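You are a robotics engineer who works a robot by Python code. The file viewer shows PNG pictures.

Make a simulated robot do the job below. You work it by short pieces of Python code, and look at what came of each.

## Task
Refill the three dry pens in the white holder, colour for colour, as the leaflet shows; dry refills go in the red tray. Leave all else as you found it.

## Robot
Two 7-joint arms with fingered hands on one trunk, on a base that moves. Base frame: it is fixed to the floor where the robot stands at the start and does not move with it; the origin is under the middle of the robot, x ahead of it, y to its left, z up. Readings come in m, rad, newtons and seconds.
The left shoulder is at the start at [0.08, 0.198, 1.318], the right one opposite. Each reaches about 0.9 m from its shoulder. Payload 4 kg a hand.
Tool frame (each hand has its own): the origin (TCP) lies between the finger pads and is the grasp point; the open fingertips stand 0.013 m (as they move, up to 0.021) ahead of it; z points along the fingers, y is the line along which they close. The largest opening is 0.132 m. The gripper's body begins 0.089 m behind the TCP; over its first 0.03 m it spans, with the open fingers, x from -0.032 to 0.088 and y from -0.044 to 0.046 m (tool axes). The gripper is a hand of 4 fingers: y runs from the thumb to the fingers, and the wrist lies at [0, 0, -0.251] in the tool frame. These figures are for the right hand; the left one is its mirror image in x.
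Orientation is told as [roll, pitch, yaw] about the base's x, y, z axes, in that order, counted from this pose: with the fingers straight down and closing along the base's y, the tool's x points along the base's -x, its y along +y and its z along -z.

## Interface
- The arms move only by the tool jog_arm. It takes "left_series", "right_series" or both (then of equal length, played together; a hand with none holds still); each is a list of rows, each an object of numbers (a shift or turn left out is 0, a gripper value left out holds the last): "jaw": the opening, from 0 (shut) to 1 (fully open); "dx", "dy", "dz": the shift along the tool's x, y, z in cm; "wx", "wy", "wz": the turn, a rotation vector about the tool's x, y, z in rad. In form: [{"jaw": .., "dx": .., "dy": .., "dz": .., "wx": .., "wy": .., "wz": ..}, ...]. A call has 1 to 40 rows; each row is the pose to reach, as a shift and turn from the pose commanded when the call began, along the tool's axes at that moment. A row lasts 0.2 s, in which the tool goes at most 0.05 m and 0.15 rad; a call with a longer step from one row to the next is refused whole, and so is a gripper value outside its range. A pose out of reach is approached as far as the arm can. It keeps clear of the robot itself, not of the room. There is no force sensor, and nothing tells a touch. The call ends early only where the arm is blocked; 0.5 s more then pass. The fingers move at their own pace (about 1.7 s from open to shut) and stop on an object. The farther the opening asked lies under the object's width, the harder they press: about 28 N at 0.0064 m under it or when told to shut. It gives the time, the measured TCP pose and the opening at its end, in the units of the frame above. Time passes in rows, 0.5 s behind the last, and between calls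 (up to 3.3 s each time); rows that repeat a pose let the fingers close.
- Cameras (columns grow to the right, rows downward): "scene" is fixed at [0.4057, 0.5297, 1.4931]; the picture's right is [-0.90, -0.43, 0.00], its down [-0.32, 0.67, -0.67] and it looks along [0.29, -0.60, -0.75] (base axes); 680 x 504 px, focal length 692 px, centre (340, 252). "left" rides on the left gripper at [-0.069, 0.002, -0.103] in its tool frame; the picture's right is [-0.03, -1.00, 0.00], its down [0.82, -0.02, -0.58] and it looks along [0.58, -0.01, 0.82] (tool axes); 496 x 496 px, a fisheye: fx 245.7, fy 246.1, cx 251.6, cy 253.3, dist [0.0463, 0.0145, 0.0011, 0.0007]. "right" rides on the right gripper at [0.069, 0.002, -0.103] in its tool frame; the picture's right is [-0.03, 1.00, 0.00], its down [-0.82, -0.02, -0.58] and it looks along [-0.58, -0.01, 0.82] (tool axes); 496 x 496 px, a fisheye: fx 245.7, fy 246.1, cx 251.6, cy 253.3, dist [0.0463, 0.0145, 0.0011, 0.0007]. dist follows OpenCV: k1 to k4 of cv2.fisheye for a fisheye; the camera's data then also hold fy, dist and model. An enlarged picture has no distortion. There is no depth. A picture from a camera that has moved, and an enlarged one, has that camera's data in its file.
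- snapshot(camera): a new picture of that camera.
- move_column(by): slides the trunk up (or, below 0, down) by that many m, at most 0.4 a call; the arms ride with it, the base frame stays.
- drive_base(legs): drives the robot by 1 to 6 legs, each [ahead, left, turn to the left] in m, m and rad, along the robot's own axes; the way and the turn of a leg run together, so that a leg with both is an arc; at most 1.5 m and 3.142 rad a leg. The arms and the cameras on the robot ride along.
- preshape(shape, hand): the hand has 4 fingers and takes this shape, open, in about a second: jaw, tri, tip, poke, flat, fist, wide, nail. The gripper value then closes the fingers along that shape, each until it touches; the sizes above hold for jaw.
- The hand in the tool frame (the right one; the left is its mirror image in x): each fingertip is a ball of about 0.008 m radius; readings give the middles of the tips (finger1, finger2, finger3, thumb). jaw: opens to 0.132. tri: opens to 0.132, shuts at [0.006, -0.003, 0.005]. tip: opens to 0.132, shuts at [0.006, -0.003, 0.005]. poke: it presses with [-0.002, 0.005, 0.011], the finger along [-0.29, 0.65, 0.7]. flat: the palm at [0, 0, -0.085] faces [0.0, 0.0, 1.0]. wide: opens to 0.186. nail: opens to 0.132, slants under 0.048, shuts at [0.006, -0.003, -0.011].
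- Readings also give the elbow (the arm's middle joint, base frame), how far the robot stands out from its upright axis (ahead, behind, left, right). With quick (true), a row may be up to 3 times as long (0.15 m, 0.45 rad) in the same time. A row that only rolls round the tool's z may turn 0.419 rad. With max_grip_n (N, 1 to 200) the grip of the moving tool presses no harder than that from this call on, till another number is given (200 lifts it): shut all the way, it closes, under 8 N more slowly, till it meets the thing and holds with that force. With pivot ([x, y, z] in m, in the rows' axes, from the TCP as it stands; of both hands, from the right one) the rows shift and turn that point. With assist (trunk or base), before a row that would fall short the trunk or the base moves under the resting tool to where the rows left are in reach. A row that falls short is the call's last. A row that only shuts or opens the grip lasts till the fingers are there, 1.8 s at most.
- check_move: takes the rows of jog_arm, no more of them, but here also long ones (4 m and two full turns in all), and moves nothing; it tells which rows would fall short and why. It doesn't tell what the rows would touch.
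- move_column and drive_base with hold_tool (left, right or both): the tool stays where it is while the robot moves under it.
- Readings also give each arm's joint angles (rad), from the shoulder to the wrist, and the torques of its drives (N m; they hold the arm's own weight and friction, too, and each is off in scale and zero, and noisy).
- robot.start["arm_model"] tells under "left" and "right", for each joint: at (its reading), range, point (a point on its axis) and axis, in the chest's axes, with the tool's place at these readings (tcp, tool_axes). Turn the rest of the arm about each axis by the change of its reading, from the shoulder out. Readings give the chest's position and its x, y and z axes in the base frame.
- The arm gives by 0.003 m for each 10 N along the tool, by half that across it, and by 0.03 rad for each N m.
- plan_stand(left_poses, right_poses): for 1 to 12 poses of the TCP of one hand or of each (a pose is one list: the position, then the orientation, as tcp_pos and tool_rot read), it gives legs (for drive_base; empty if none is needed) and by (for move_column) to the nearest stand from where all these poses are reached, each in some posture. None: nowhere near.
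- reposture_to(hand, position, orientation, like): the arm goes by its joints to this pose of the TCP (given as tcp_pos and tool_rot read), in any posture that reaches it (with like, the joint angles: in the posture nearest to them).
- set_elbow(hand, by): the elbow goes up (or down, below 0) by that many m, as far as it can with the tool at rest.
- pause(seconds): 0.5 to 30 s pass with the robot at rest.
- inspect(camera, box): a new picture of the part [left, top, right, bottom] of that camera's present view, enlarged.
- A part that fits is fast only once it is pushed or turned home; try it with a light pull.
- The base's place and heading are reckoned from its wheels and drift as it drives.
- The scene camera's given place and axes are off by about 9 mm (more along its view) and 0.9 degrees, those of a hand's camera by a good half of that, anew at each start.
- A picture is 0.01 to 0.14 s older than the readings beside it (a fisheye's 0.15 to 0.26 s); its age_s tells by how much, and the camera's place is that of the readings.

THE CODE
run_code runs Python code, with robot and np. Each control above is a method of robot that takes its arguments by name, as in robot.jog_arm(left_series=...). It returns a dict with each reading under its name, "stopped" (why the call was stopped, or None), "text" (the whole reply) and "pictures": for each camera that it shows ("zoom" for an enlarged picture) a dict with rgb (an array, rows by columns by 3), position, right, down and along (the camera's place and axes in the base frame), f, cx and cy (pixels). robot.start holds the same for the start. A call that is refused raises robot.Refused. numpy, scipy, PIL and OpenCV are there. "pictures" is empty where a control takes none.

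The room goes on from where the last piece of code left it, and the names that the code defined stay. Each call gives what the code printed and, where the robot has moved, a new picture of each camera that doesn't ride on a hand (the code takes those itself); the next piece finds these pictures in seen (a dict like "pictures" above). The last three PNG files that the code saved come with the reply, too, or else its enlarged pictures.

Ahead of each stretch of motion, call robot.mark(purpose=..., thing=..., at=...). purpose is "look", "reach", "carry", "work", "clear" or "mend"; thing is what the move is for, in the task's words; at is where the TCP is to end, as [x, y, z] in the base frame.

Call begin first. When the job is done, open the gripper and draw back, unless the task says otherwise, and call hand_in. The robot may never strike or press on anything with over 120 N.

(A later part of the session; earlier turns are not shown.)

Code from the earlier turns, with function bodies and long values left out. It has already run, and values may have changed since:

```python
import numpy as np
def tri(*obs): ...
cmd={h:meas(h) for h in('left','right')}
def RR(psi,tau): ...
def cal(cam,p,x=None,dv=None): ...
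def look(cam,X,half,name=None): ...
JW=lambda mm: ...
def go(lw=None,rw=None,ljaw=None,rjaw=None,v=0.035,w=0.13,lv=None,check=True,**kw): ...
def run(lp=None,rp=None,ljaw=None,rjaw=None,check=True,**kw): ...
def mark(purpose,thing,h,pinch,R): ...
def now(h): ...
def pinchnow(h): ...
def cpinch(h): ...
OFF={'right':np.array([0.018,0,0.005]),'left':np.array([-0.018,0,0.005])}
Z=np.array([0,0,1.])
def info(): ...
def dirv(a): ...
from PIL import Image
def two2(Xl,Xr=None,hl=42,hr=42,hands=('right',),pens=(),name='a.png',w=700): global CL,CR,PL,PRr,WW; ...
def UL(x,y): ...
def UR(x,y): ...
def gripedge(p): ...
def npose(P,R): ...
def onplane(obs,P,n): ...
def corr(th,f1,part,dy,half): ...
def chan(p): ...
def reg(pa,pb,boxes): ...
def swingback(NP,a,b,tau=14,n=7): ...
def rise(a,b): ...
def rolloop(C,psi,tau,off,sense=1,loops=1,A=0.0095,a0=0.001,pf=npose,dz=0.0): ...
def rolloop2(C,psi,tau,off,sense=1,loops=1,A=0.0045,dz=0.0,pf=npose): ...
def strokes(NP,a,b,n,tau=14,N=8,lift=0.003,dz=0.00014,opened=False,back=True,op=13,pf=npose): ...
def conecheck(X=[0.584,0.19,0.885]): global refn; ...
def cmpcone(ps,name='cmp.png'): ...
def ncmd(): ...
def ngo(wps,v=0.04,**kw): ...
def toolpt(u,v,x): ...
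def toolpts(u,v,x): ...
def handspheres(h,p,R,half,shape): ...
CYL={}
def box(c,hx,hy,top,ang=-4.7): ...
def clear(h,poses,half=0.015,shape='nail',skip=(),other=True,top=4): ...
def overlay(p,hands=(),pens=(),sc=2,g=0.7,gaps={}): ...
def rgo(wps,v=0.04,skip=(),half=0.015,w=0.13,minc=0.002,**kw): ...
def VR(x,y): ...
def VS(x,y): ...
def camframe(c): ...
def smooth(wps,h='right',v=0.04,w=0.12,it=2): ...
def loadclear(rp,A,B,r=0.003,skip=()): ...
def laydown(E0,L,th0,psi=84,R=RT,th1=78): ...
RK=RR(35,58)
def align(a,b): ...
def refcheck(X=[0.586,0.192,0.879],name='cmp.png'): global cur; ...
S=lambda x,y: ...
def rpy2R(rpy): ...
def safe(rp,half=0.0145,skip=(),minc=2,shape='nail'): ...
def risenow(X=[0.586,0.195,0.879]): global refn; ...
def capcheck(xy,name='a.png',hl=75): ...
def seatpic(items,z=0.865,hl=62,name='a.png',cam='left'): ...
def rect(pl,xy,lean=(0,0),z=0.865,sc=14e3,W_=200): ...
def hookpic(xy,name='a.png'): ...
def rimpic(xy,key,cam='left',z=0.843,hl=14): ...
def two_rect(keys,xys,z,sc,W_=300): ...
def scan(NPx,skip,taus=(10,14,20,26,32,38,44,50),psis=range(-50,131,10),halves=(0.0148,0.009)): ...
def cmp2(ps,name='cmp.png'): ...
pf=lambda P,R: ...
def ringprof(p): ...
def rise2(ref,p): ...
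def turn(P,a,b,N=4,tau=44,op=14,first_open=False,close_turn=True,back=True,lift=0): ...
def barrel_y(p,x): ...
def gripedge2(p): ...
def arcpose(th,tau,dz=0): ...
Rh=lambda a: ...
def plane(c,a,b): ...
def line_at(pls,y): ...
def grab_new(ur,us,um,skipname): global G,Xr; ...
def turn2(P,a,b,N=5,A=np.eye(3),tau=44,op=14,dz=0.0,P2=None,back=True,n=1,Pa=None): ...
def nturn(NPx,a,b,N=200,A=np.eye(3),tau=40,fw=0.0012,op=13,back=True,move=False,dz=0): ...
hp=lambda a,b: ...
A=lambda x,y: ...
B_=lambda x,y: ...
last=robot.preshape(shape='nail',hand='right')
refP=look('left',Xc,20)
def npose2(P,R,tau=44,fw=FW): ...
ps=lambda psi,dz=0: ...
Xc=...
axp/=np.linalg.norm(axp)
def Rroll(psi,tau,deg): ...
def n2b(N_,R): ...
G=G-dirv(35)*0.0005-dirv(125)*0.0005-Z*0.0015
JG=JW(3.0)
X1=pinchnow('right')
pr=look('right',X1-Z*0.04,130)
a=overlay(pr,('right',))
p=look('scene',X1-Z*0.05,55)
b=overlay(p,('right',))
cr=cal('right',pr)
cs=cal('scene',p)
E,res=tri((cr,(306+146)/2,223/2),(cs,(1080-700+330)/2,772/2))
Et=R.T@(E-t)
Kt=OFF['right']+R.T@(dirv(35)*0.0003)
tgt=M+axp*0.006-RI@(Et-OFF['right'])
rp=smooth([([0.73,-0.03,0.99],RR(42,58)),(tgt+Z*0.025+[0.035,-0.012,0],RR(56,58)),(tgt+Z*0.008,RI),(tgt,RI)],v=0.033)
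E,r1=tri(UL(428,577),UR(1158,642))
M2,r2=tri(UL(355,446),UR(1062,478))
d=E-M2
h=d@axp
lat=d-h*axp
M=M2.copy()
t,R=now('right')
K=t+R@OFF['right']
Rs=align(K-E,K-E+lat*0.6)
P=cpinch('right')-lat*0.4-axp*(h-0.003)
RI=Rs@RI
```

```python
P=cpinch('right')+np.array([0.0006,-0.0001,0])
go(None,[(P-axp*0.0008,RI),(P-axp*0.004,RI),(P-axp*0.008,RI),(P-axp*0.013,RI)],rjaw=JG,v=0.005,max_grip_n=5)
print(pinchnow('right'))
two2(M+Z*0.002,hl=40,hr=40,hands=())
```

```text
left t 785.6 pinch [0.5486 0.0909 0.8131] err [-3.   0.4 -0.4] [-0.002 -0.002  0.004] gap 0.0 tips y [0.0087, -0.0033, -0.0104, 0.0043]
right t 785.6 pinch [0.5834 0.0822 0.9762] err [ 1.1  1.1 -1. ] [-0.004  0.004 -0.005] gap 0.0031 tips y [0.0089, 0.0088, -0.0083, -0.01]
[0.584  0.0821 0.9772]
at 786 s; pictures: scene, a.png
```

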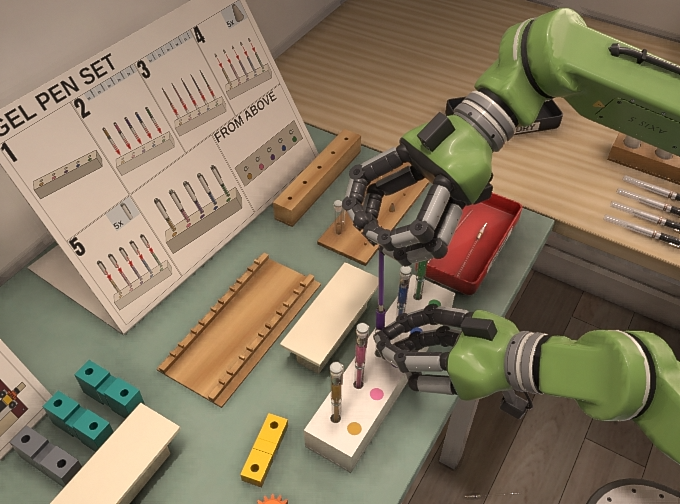

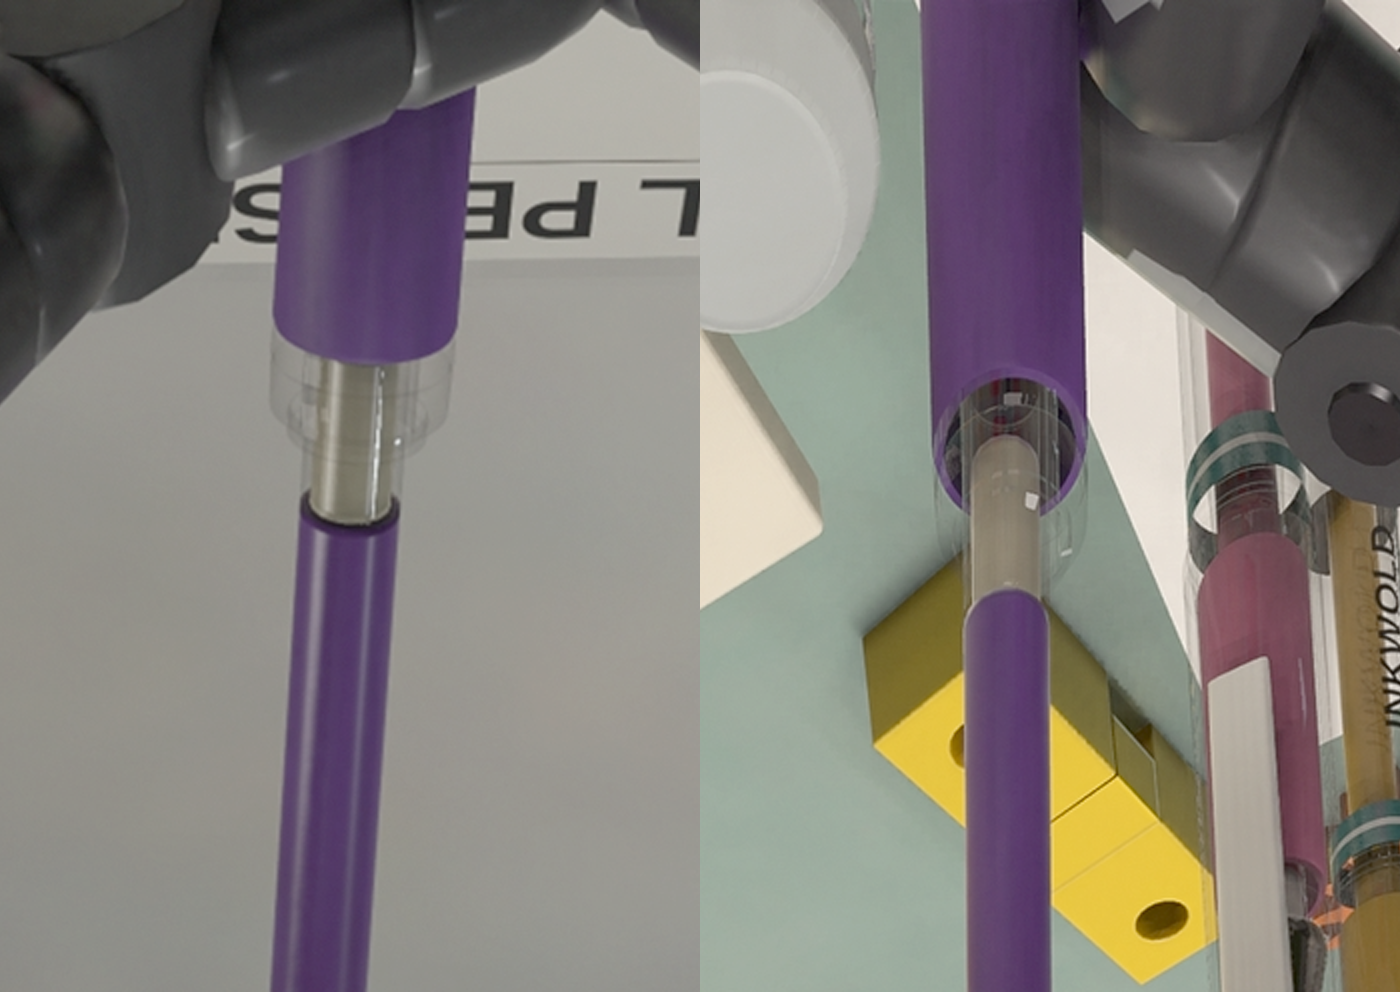

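```python
Pe=np.array([0.5772,0.0870,0.8928])
rp=smooth([(Pe,RI)],v=0.013)
safe(rp,half=0.009,skip=('purple',),minc=2)
safe(rp[-1:],half=0.0145,skip=('purple',),minc=2)
run(None,rp,rjaw=JG,max_grip_n=5)
two2(M+Z*0.008,hl=50,hr=50,hands=())
```

```text
8 rows; blue 16(workT2,row 7); green 16(palm,row 7); blue clip 18(workT2,row 7); green clip 22(palm,row 7)
1 rows; green 16(palm,row 0); blue 18(workT2,row 0); other hand 19(workF1,row 0); blue clip 19(workT2,row 0)
left t 787.7 pinch [0.5486 0.0909 0.8131] err [-3.   0.4 -0.4] [-0.002 -0.002  0.004] gap 0.0 tips y [0.0087, -0.0033, -0.0104, 0.0043]
right t 787.7 pinch [0.5761 0.0873 0.892 ] err [-0.9  0.3 -0.9] [-0.004  0.004 -0.005] gap 0.0033 tips y [0.0097, 0.0088, -0.0083, -0.01]
at 788 s; pictures: scene, a.png
```

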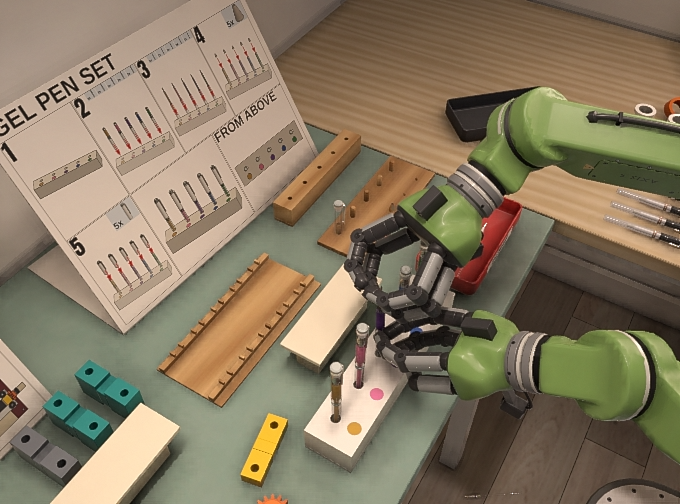

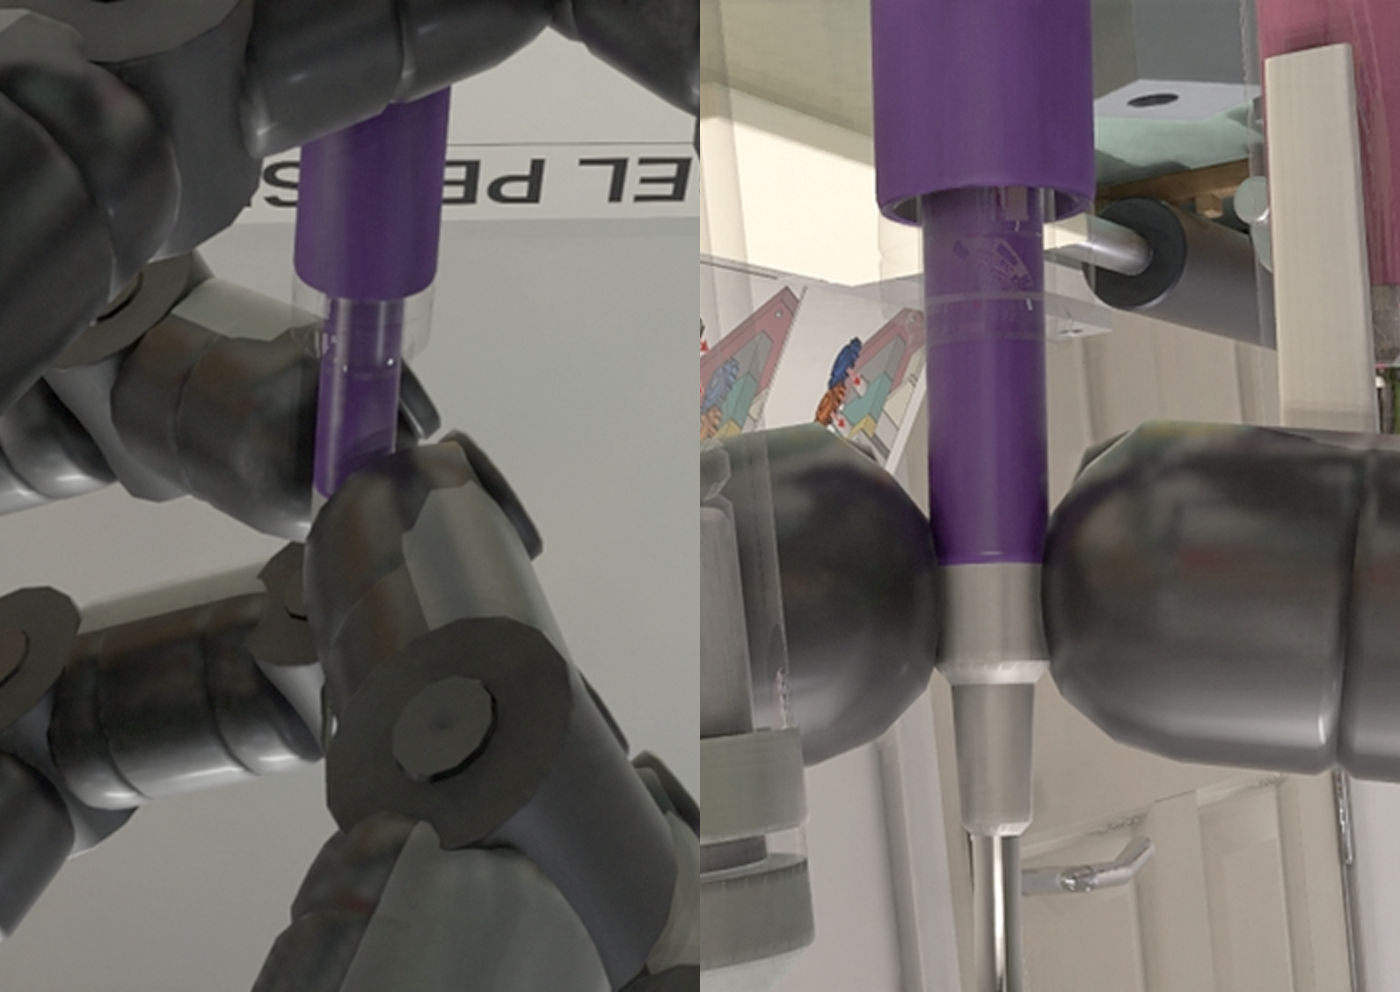

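```python
mark('clear','new purple refill','right',cpinch('right'),RI)
run(None,[cmd['right']]*2,rjaw=JW(13),check=False)
BR=np.array(last['right_joint torques'])
two2(M+Z*0.006,hl=40,hr=50,hands=())
p1=look('left',Xc,20);cmp2([refP,p1])
```

```text
left t 789.4 pinch [0.5486 0.0909 0.8131] err [-3.   0.4 -0.4] [-0.002 -0.002  0.004] gap 0.0 tips y [0.0087, -0.0033, -0.0104, 0.0034]
right t 789.4 pinch [0.5762 0.0873 0.8922] err [-0.8  0.3 -0.7] [-0.004  0.004 -0.005] gap 0.0112 tips y [0.0149, 0.0143, -0.0135, -0.0135]
at 789 s; pictures: scene, a.png, cmp.png
```

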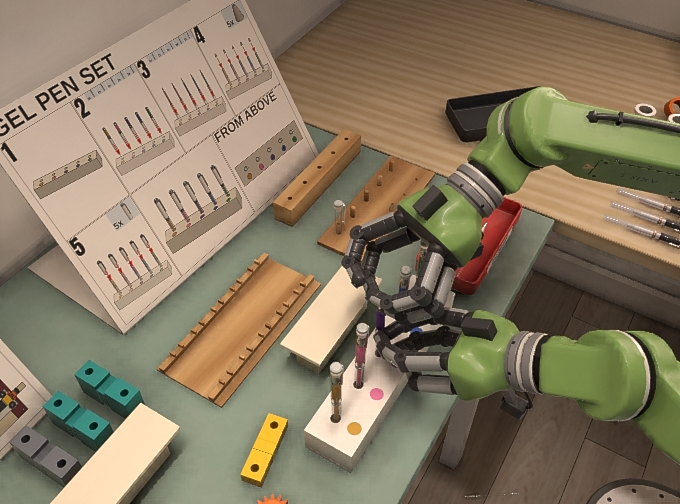

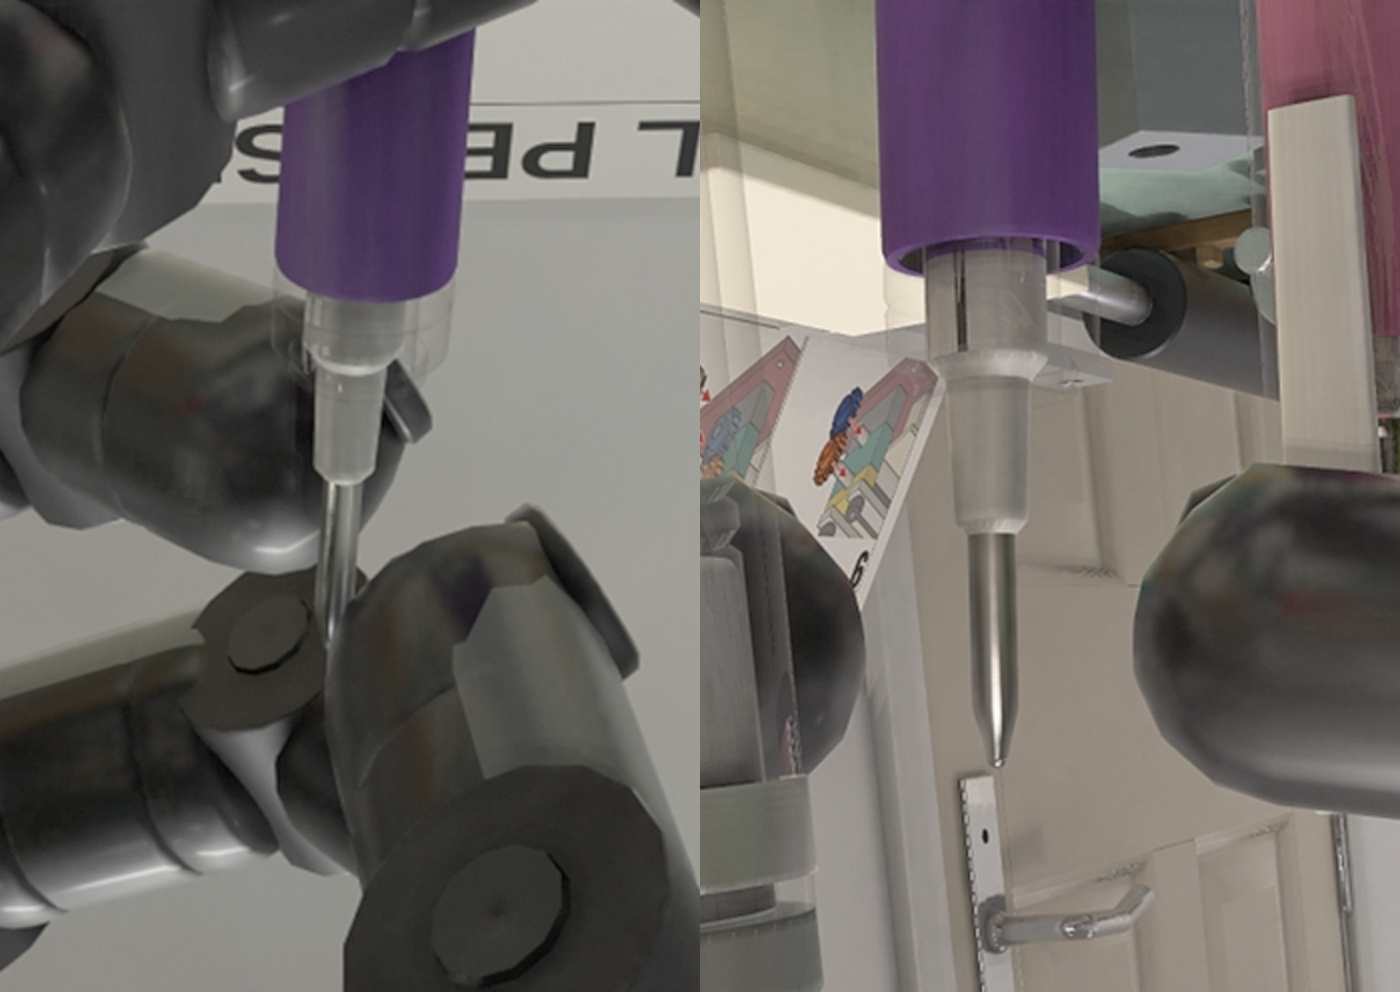

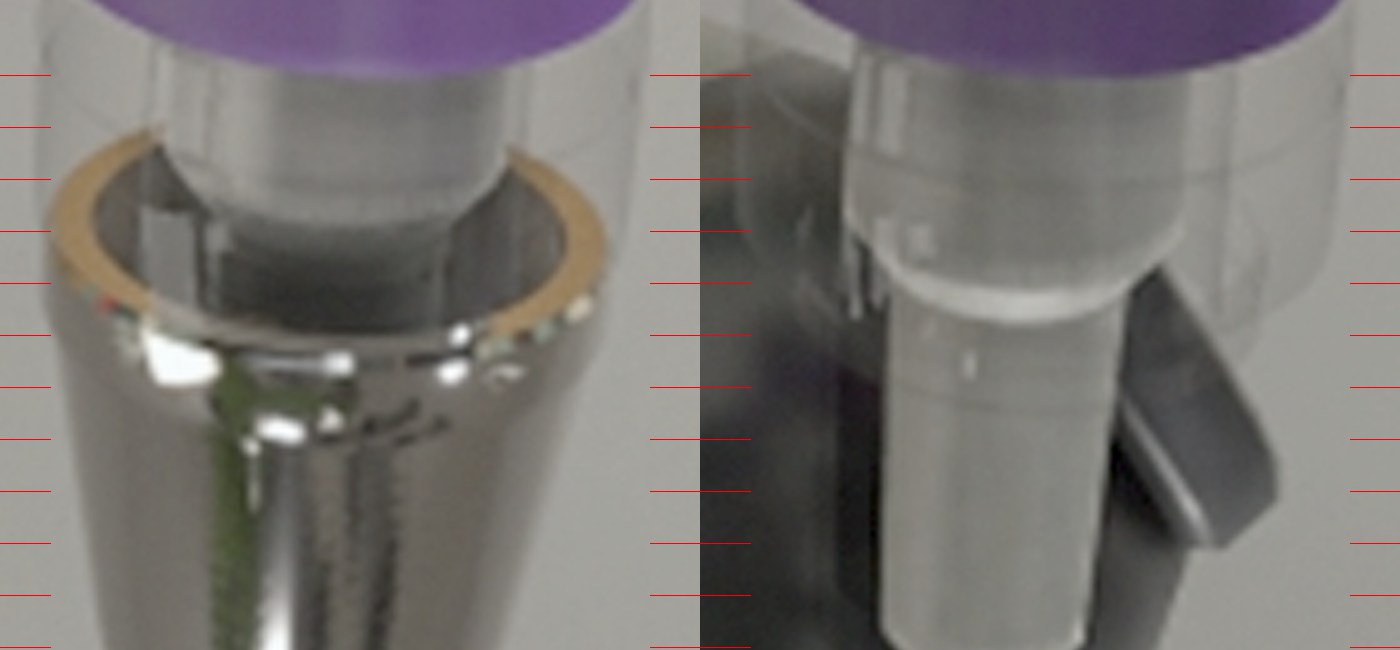

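```python
P=cpinch('right')+Z*0.0006
mark('work','new purple refill','right',P-axp*0.008,RI)
rp=[pf(P,RI)]+[pf(P-axp*s,RI) for s in (0.002,0.005,0.008,0.008)]
print(clear('right',rp[-1:],0.006,skip=('purple',)))
run(None,[pf(P,RI)]+rp,rjaw=[JW(13),0],max_grip_n=15)
info()
p1=look('left',Xc,20)
cmp2([refP,p1])
two2(M+Z*0.006,hl=40,hr=50,hands=())
```

```text
green 9(palm,row 0); blue 11(workT2,row 0); blue clip 13(workT2,row 0); green clip 15(palm,row 0)
left t 791.5 pinch [0.5485 0.091  0.813 ] err [-3.1  0.5 -0.5] [-0.001 -0.002  0.003] gap 0.0 tips y [0.0087, -0.0033, -0.0104, 0.0045]
right t 791.5 pinch [0.5785 0.091  0.8904] err [1.7 3.6 4.9] [-0.002 -0.003 -0.005] gap 0.0 tips y [0.0059, 0.0045, -0.0049, -0.0047]
tips [  8.7   8.2  -3.3   0.9 -10.4   6.8   4.5   0.4] [  5.9 -11.1   4.5 -11.4  -4.9 -12.3  -4.7 -11.8]
F L [ 5.9 -1.5  0. ] R [-0.5 -1.  -6.7]
[0.5481 0.0928 0.8136] [0.5777 0.09   0.8903]
at 791 s; pictures: scene, cmp.png, a.png
```

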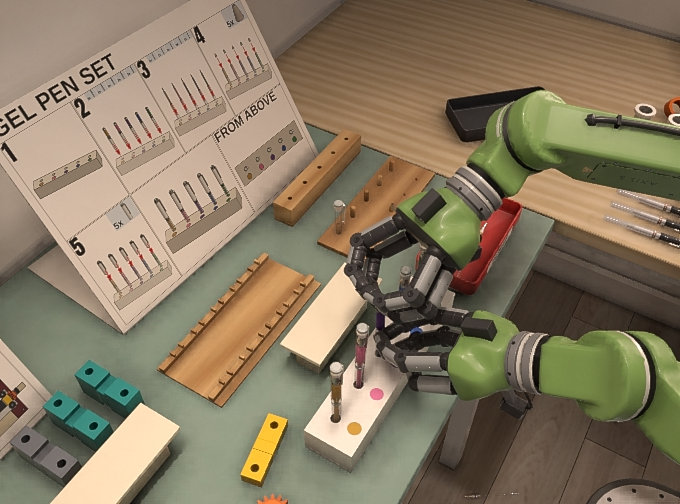

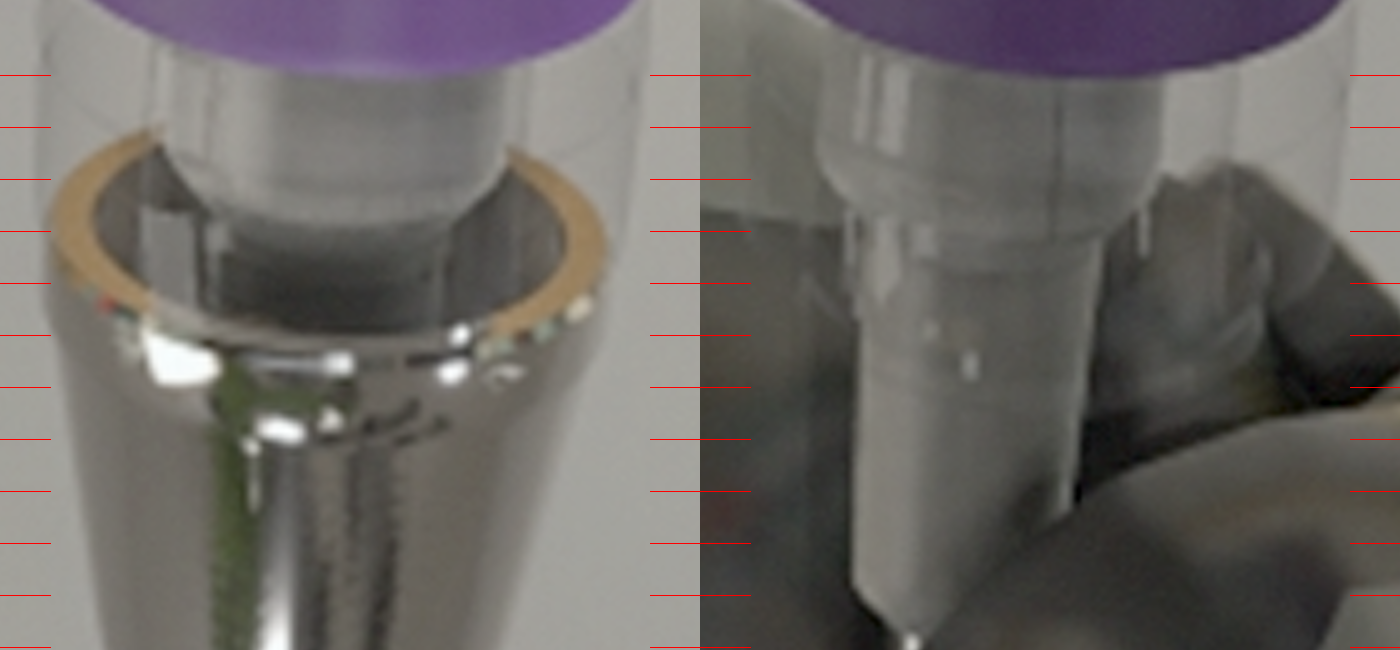

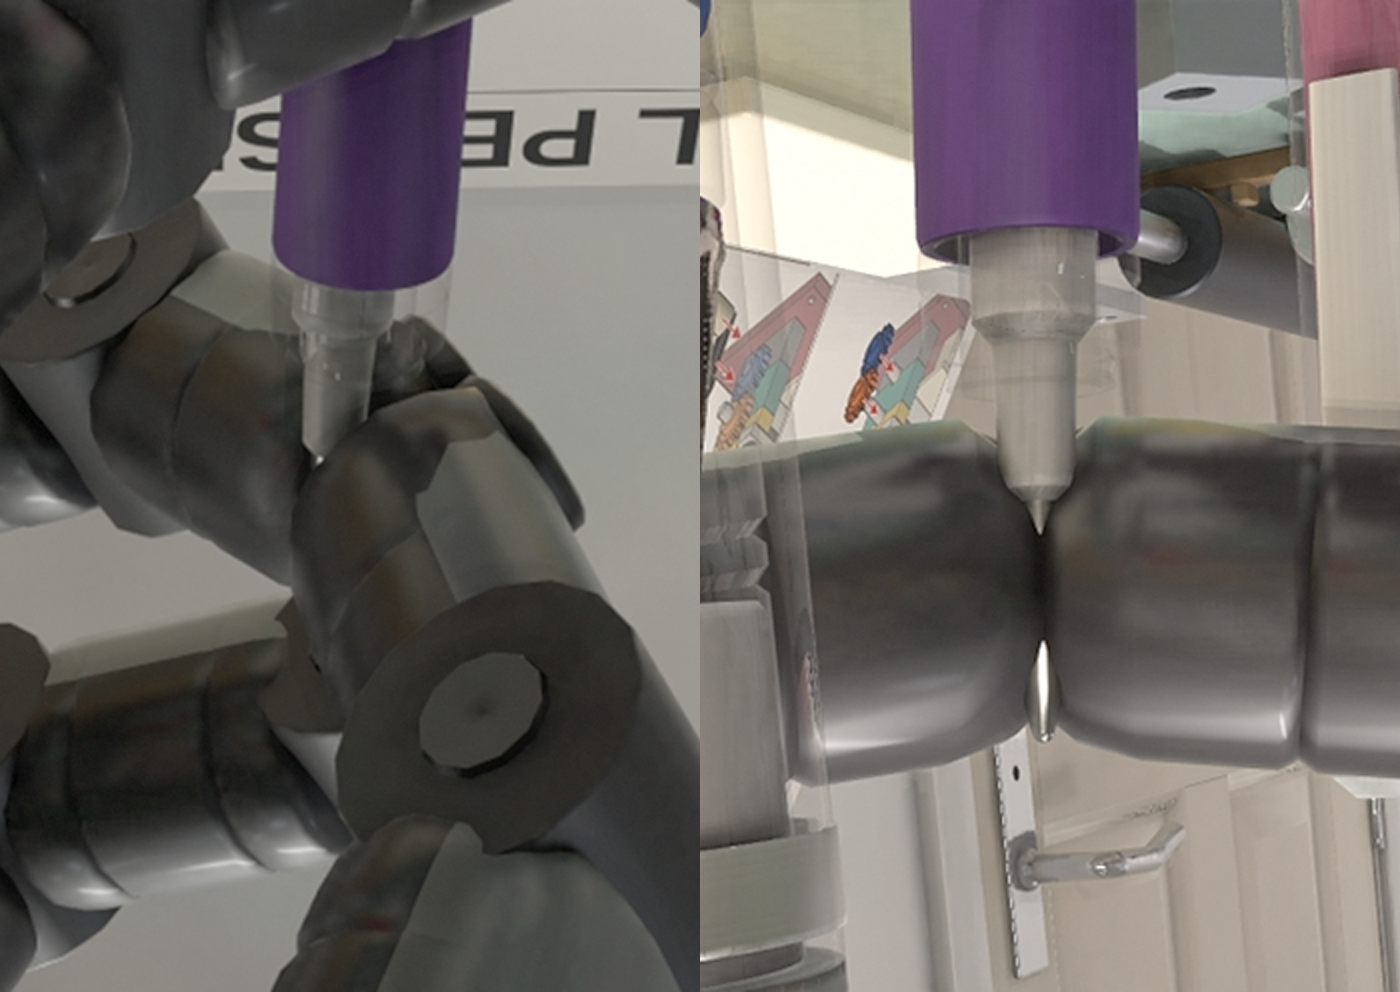

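```python
RC=RR(30,44)
CP=np.array([0.6657,-0.1650,0.7779])
P0_=P.copy()
mark('clear','new purple refill','right',P0_+Z*0.02,RI)
run(None,[pf(P0_-axp*0.002,RI),pf(P0_,RI),pf(P0_,RI)],rjaw=[0,0,JW(14)],check=False)
p0=look('left',Xc,20)
rp=smooth([(P0_+axp*0.035,RI),(np.array([0.62,0.03,0.945]),RR(52,52)),(CP+np.array([-0.004,0.02,0.12]),RC),(CP+Z*0.022,RC)],v=0.04)
safe(rp,half=0.0155,skip=('purple',),minc=3)
mark('reach','purple pen cone','right',CP,RC)
run(None,rp,rjaw=JW(15),max_grip_n=1.5)
p1=look('left',Xc,20)
cmp2([refP,p1])
pr=look('right',CP,60)
a=overlay(pr,('right',),[((0.666,-0.166),0.77,0.79)])
Image.fromarray(a[:,146:846]).save('a.png')
```

```text
left t 793.4 pinch [0.5486 0.091  0.8131] err [-3.   0.5 -0.4] [-0.001 -0.002  0.004] gap 0.0 tips y [0.0087, -0.0033, -0.0104, 0.0045]
right t 793.4 pinch [0.5765 0.0899 0.8935] err [-0.5  2.9  0.1] [-0.004  0.002 -0.007] gap 0.0134 tips y [0.0151, 0.0134, -0.0145, -0.0149]
11 rows; S2 18(workTnail,row 10); P3 18(workT0,row 10); board 20(workFnail,row 10); other hand 22(workF1,row 0)
left t 796.1 pinch [0.5486 0.091  0.813 ] err [-3.   0.5 -0.5] [-0.001 -0.002  0.004] gap 0.0 tips y [0.0087, -0.0033, -0.0109, 0.0034]
right t 796.1 pinch [ 0.6636 -0.1668  0.7995] err [-2.1 -1.8 -0.4] [-0.003  0.001  0.   ] gap 0.0144 tips y [0.0151, 0.0143, -0.0165, -0.0149]
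at 796 s; pictures: scene, cmp.png, a.png
```

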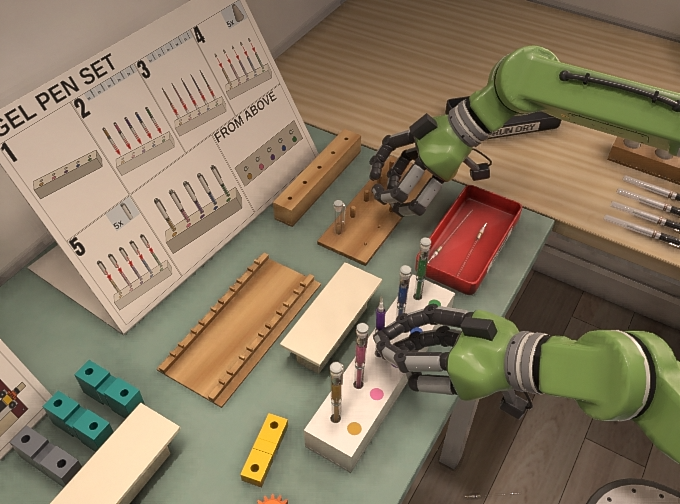

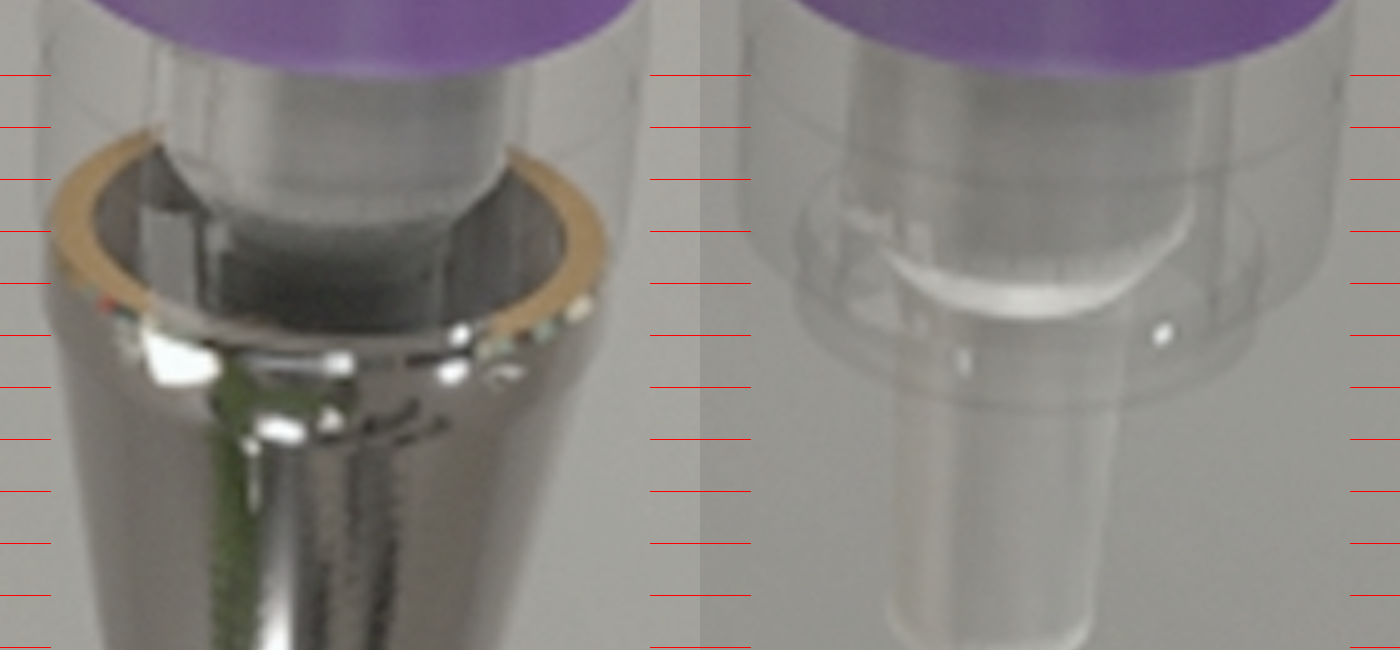

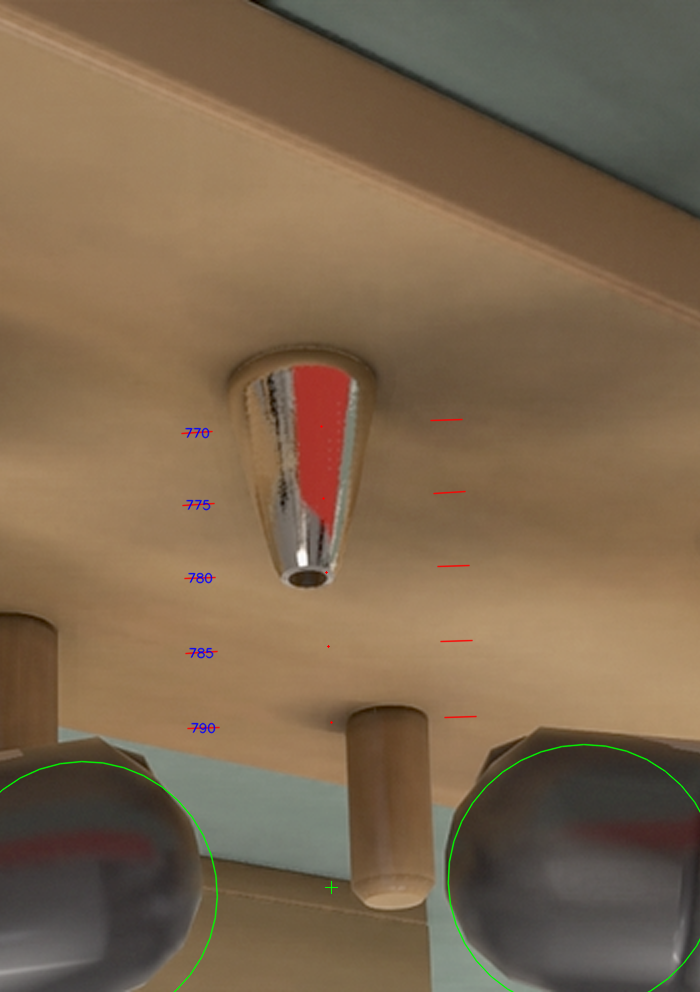

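```python
cmp2([p0,p1],name='b.png')
Pp=np.array([0.5766,0.0862,0.8935])
RI=align(Z,axp)@RR(62,52)
rp=smooth([(CP+np.array([-0.004,0.02,0.12]),RC),(np.array([0.62,0.03,0.945]),RR(52,50)),(Pp+axp*0.035,RI),(Pp,RI)],v=0.04)
safe(rp,half=0.0145,skip=('purple',),minc=3);print(clear('right',[pf(Pp-axp*0.006,RI)],0.006,skip=('purple',)))
mark('mend','new purple refill: press home again','right',Pp,RI)
run(None,rp,rjaw=JW(13))
BR=np.array(last['right_joint torques'])
two2(M+Z*0.006,hl=40,hr=50,hands=('right',));print(pinchnow('right'))
```

```text
11 rows; pink clip 20(idleFnail,row 10); other hand 21(workF1,row 10); pink 21(idleFnail,row 10); blue 22(workT2,row 10)
blue 16(workT2,row 0); pink clip 17(idleF0,row 0); pink 18(idleF0,row 0); blue clip 18(workT2,row 0)
left t 798.8 pinch [0.5486 0.0911 0.8131] err [-3.   0.6 -0.4] [-0.001 -0.002  0.003] gap 0.0 tips y [0.0087, -0.0033, -0.0095, 0.0034]
right t 798.8 pinch [0.5765 0.0862 0.8908] err [-0.   0.  -2.8] [-0.005  0.003 -0.003] gap 0.0134 tips y [0.0143, 0.0133, -0.0158, -0.0141]
[0.5764 0.0867 0.8905]
at 799 s; pictures: scene, b.png, a.png
```

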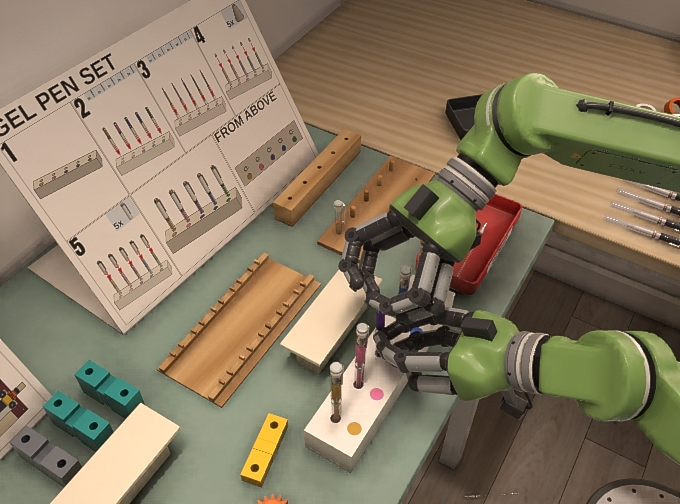

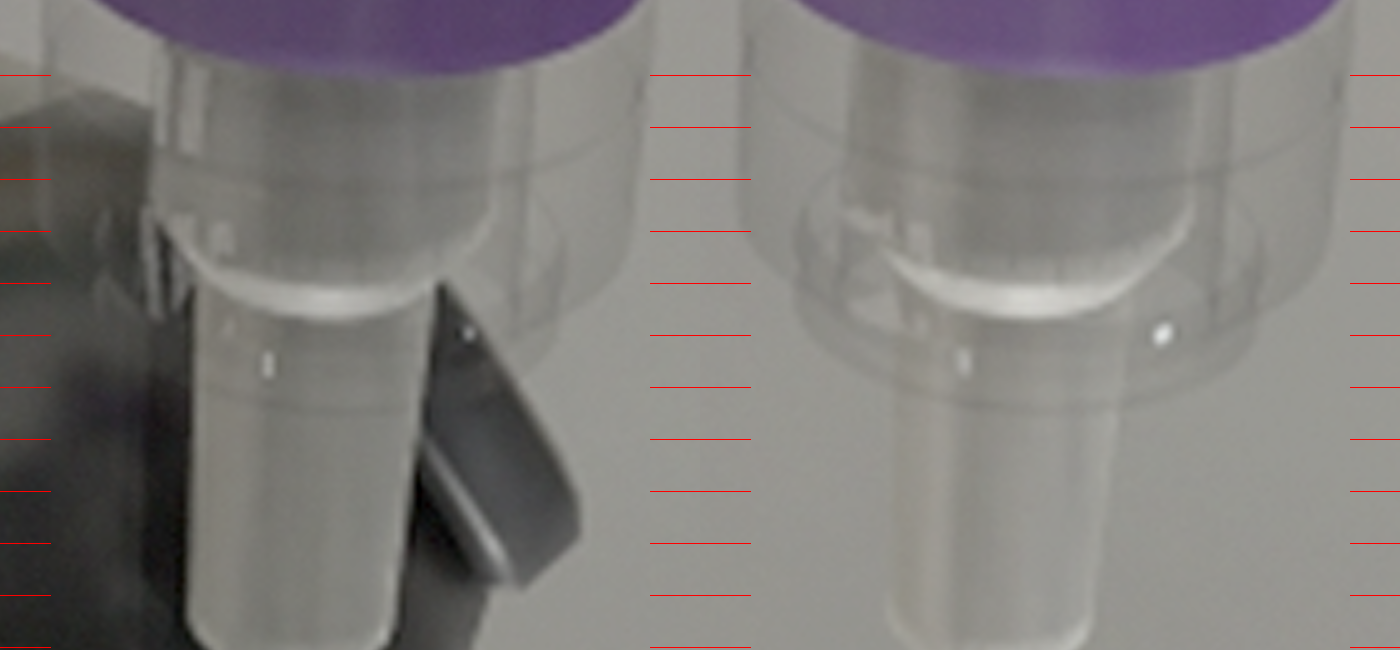

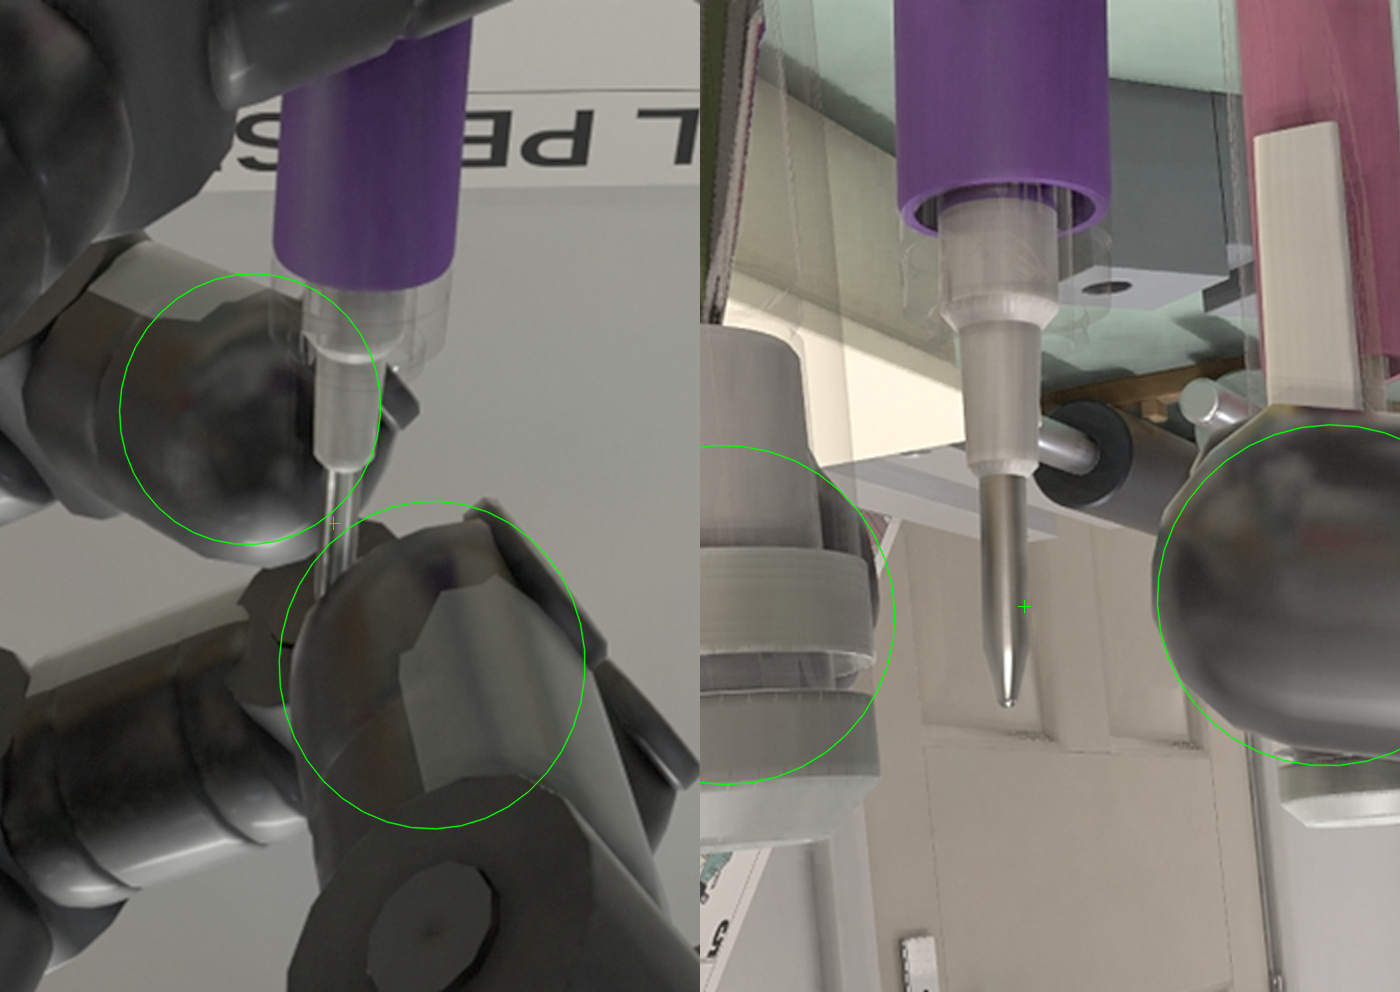

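```python
P=cpinch('right').copy();dn=axp+dirv(62)*0.28
mark('work','new purple refill','right',P-dn*0.0105,RI)
rp=[pf(P,RI)]+[pf(P-dn*s,RI) for s in (0.002,0.005,0.008,0.0105,0.0105)]
run(None,rp,rjaw=0,max_grip_n=18)
info()
p1=look('left',Xc,20)
cmp2([refP,p1])
two2(M+Z*0.006,hl=40,hr=50,hands=())
```

```text
left t 800.9 pinch [0.5485 0.0911 0.813 ] err [-3.1  0.6 -0.5] [-0.001 -0.002  0.003] gap 0.0 tips y [0.0087, -0.0033, -0.0095, 0.0037]
right t 800.9 pinch [0.5758 0.0866 0.8887] err [1.  2.4 5.6] [-0.002 -0.003 -0.002] gap 0.0001 tips y [0.0053, 0.0055, -0.0056, -0.0058]
tips [ 8.7  8.2 -3.3  0.9 -9.5  7.4  3.7  0.3] [  5.3 -12.3   5.5 -11.9  -5.6 -11.7  -5.8 -12.2]
F L [ 4.6 -1.4  0.9] R [-0.5 -2.1 -9.8]
[0.5481 0.0928 0.8136] [0.5762 0.0864 0.8877]
at 801 s; pictures: scene, cmp.png, a.png
```

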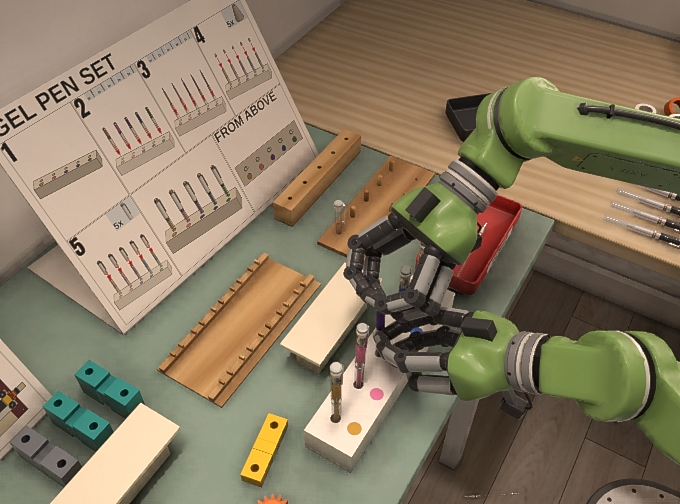

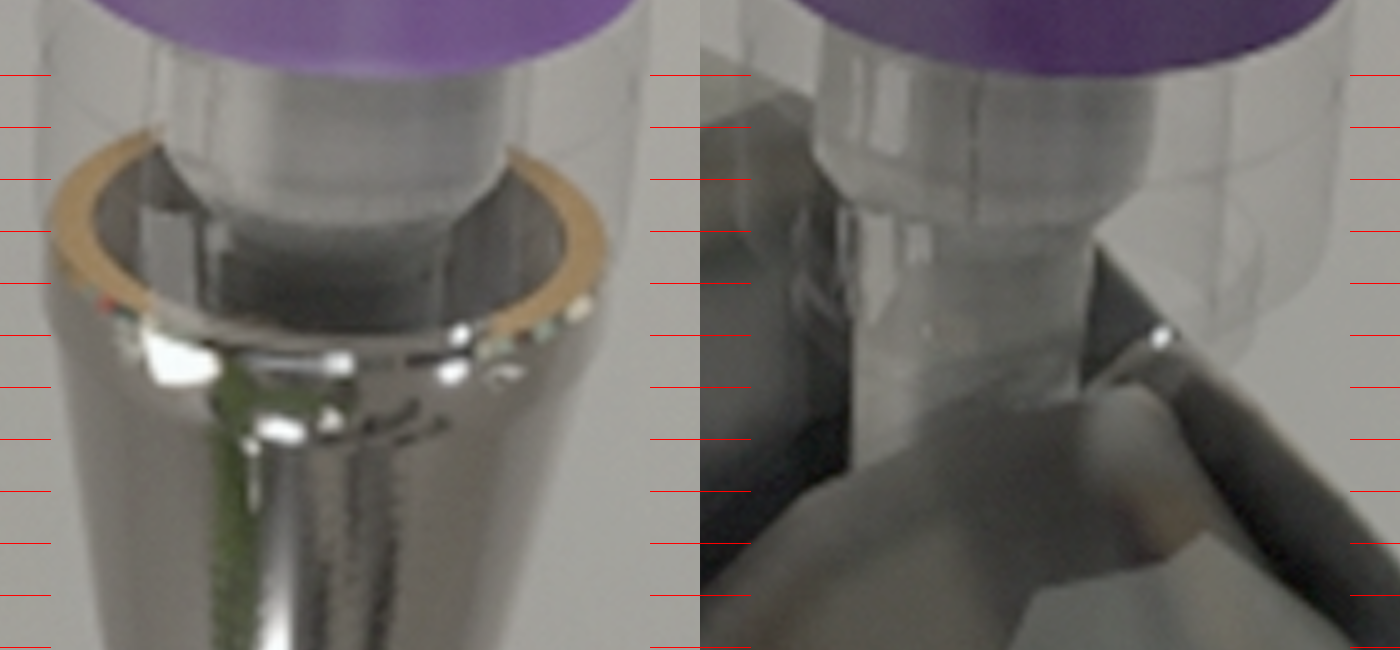

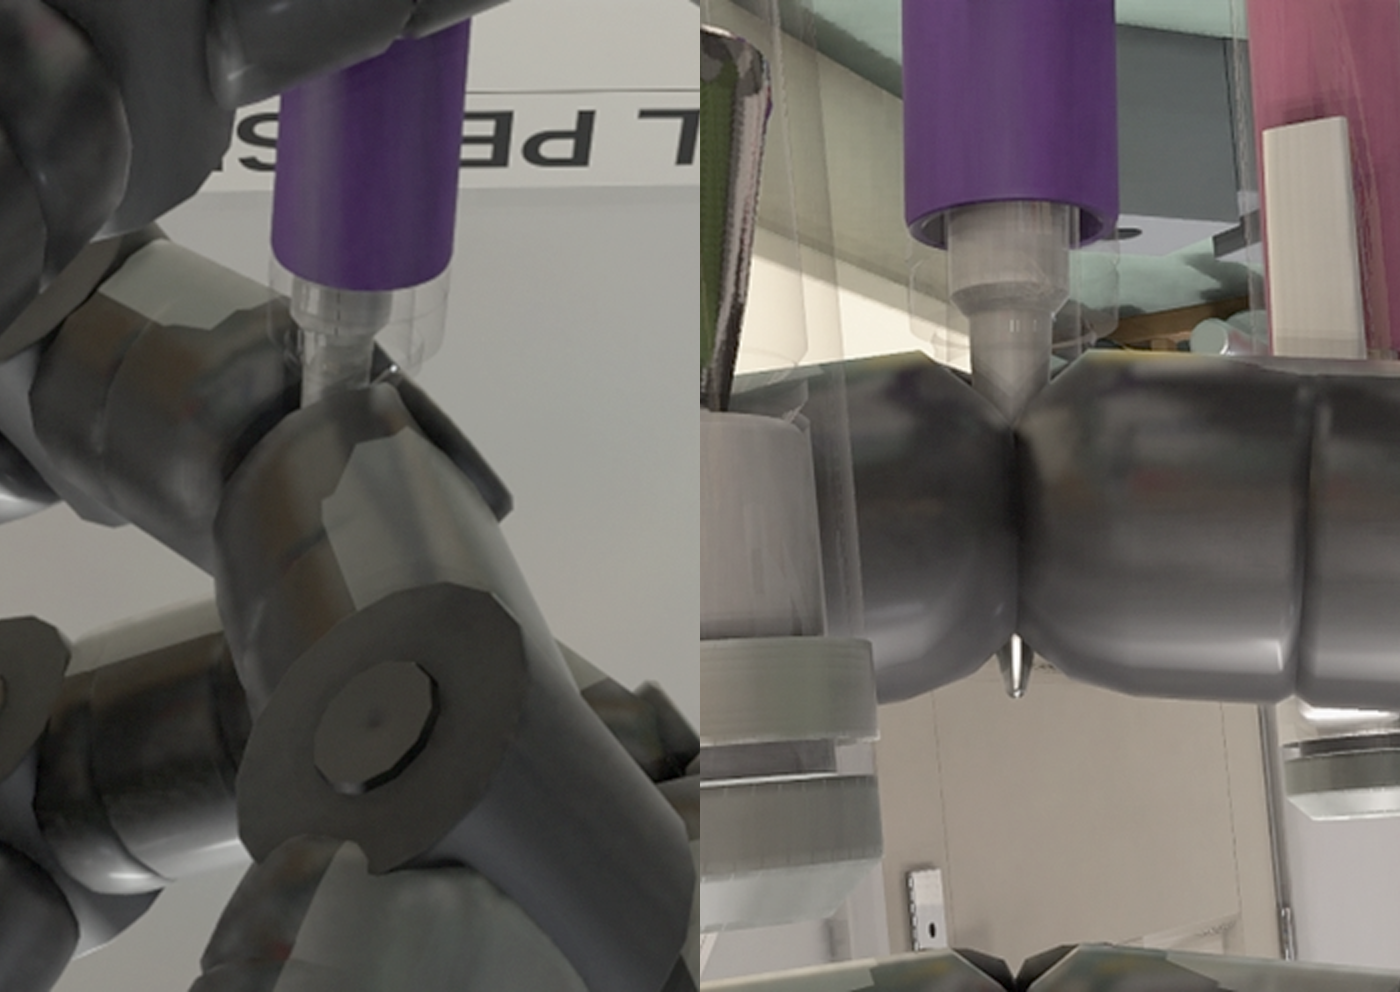

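```python
Pq=np.array([0.5764,0.0866,0.8880])
mark('clear','new purple refill','right',Pq,RI)
run(None,[pf(Pq,RI),pf(Pq,RI),pf(Pq+Z*0.004,RI)],rjaw=[0,JW(14),JW(14)],check=False)
p1=look('left',Xc,20)
cmp2([refP,p1])
```

```text
left t 802.8 pinch [0.5486 0.091  0.813 ] err [-3.   0.5 -0.5] [-0.001 -0.002  0.003] gap 0.0 tips y [0.0087, -0.0033, -0.0095, 0.0037]
right t 802.8 pinch [0.5761 0.0886 0.8897] err [-0.2  2.  -2.4] [-0.004  0.005 -0.001] gap 0.0137 tips y [0.0145, 0.015, -0.0153, -0.0149]
at 803 s; pictures: scene, cmp.png
```

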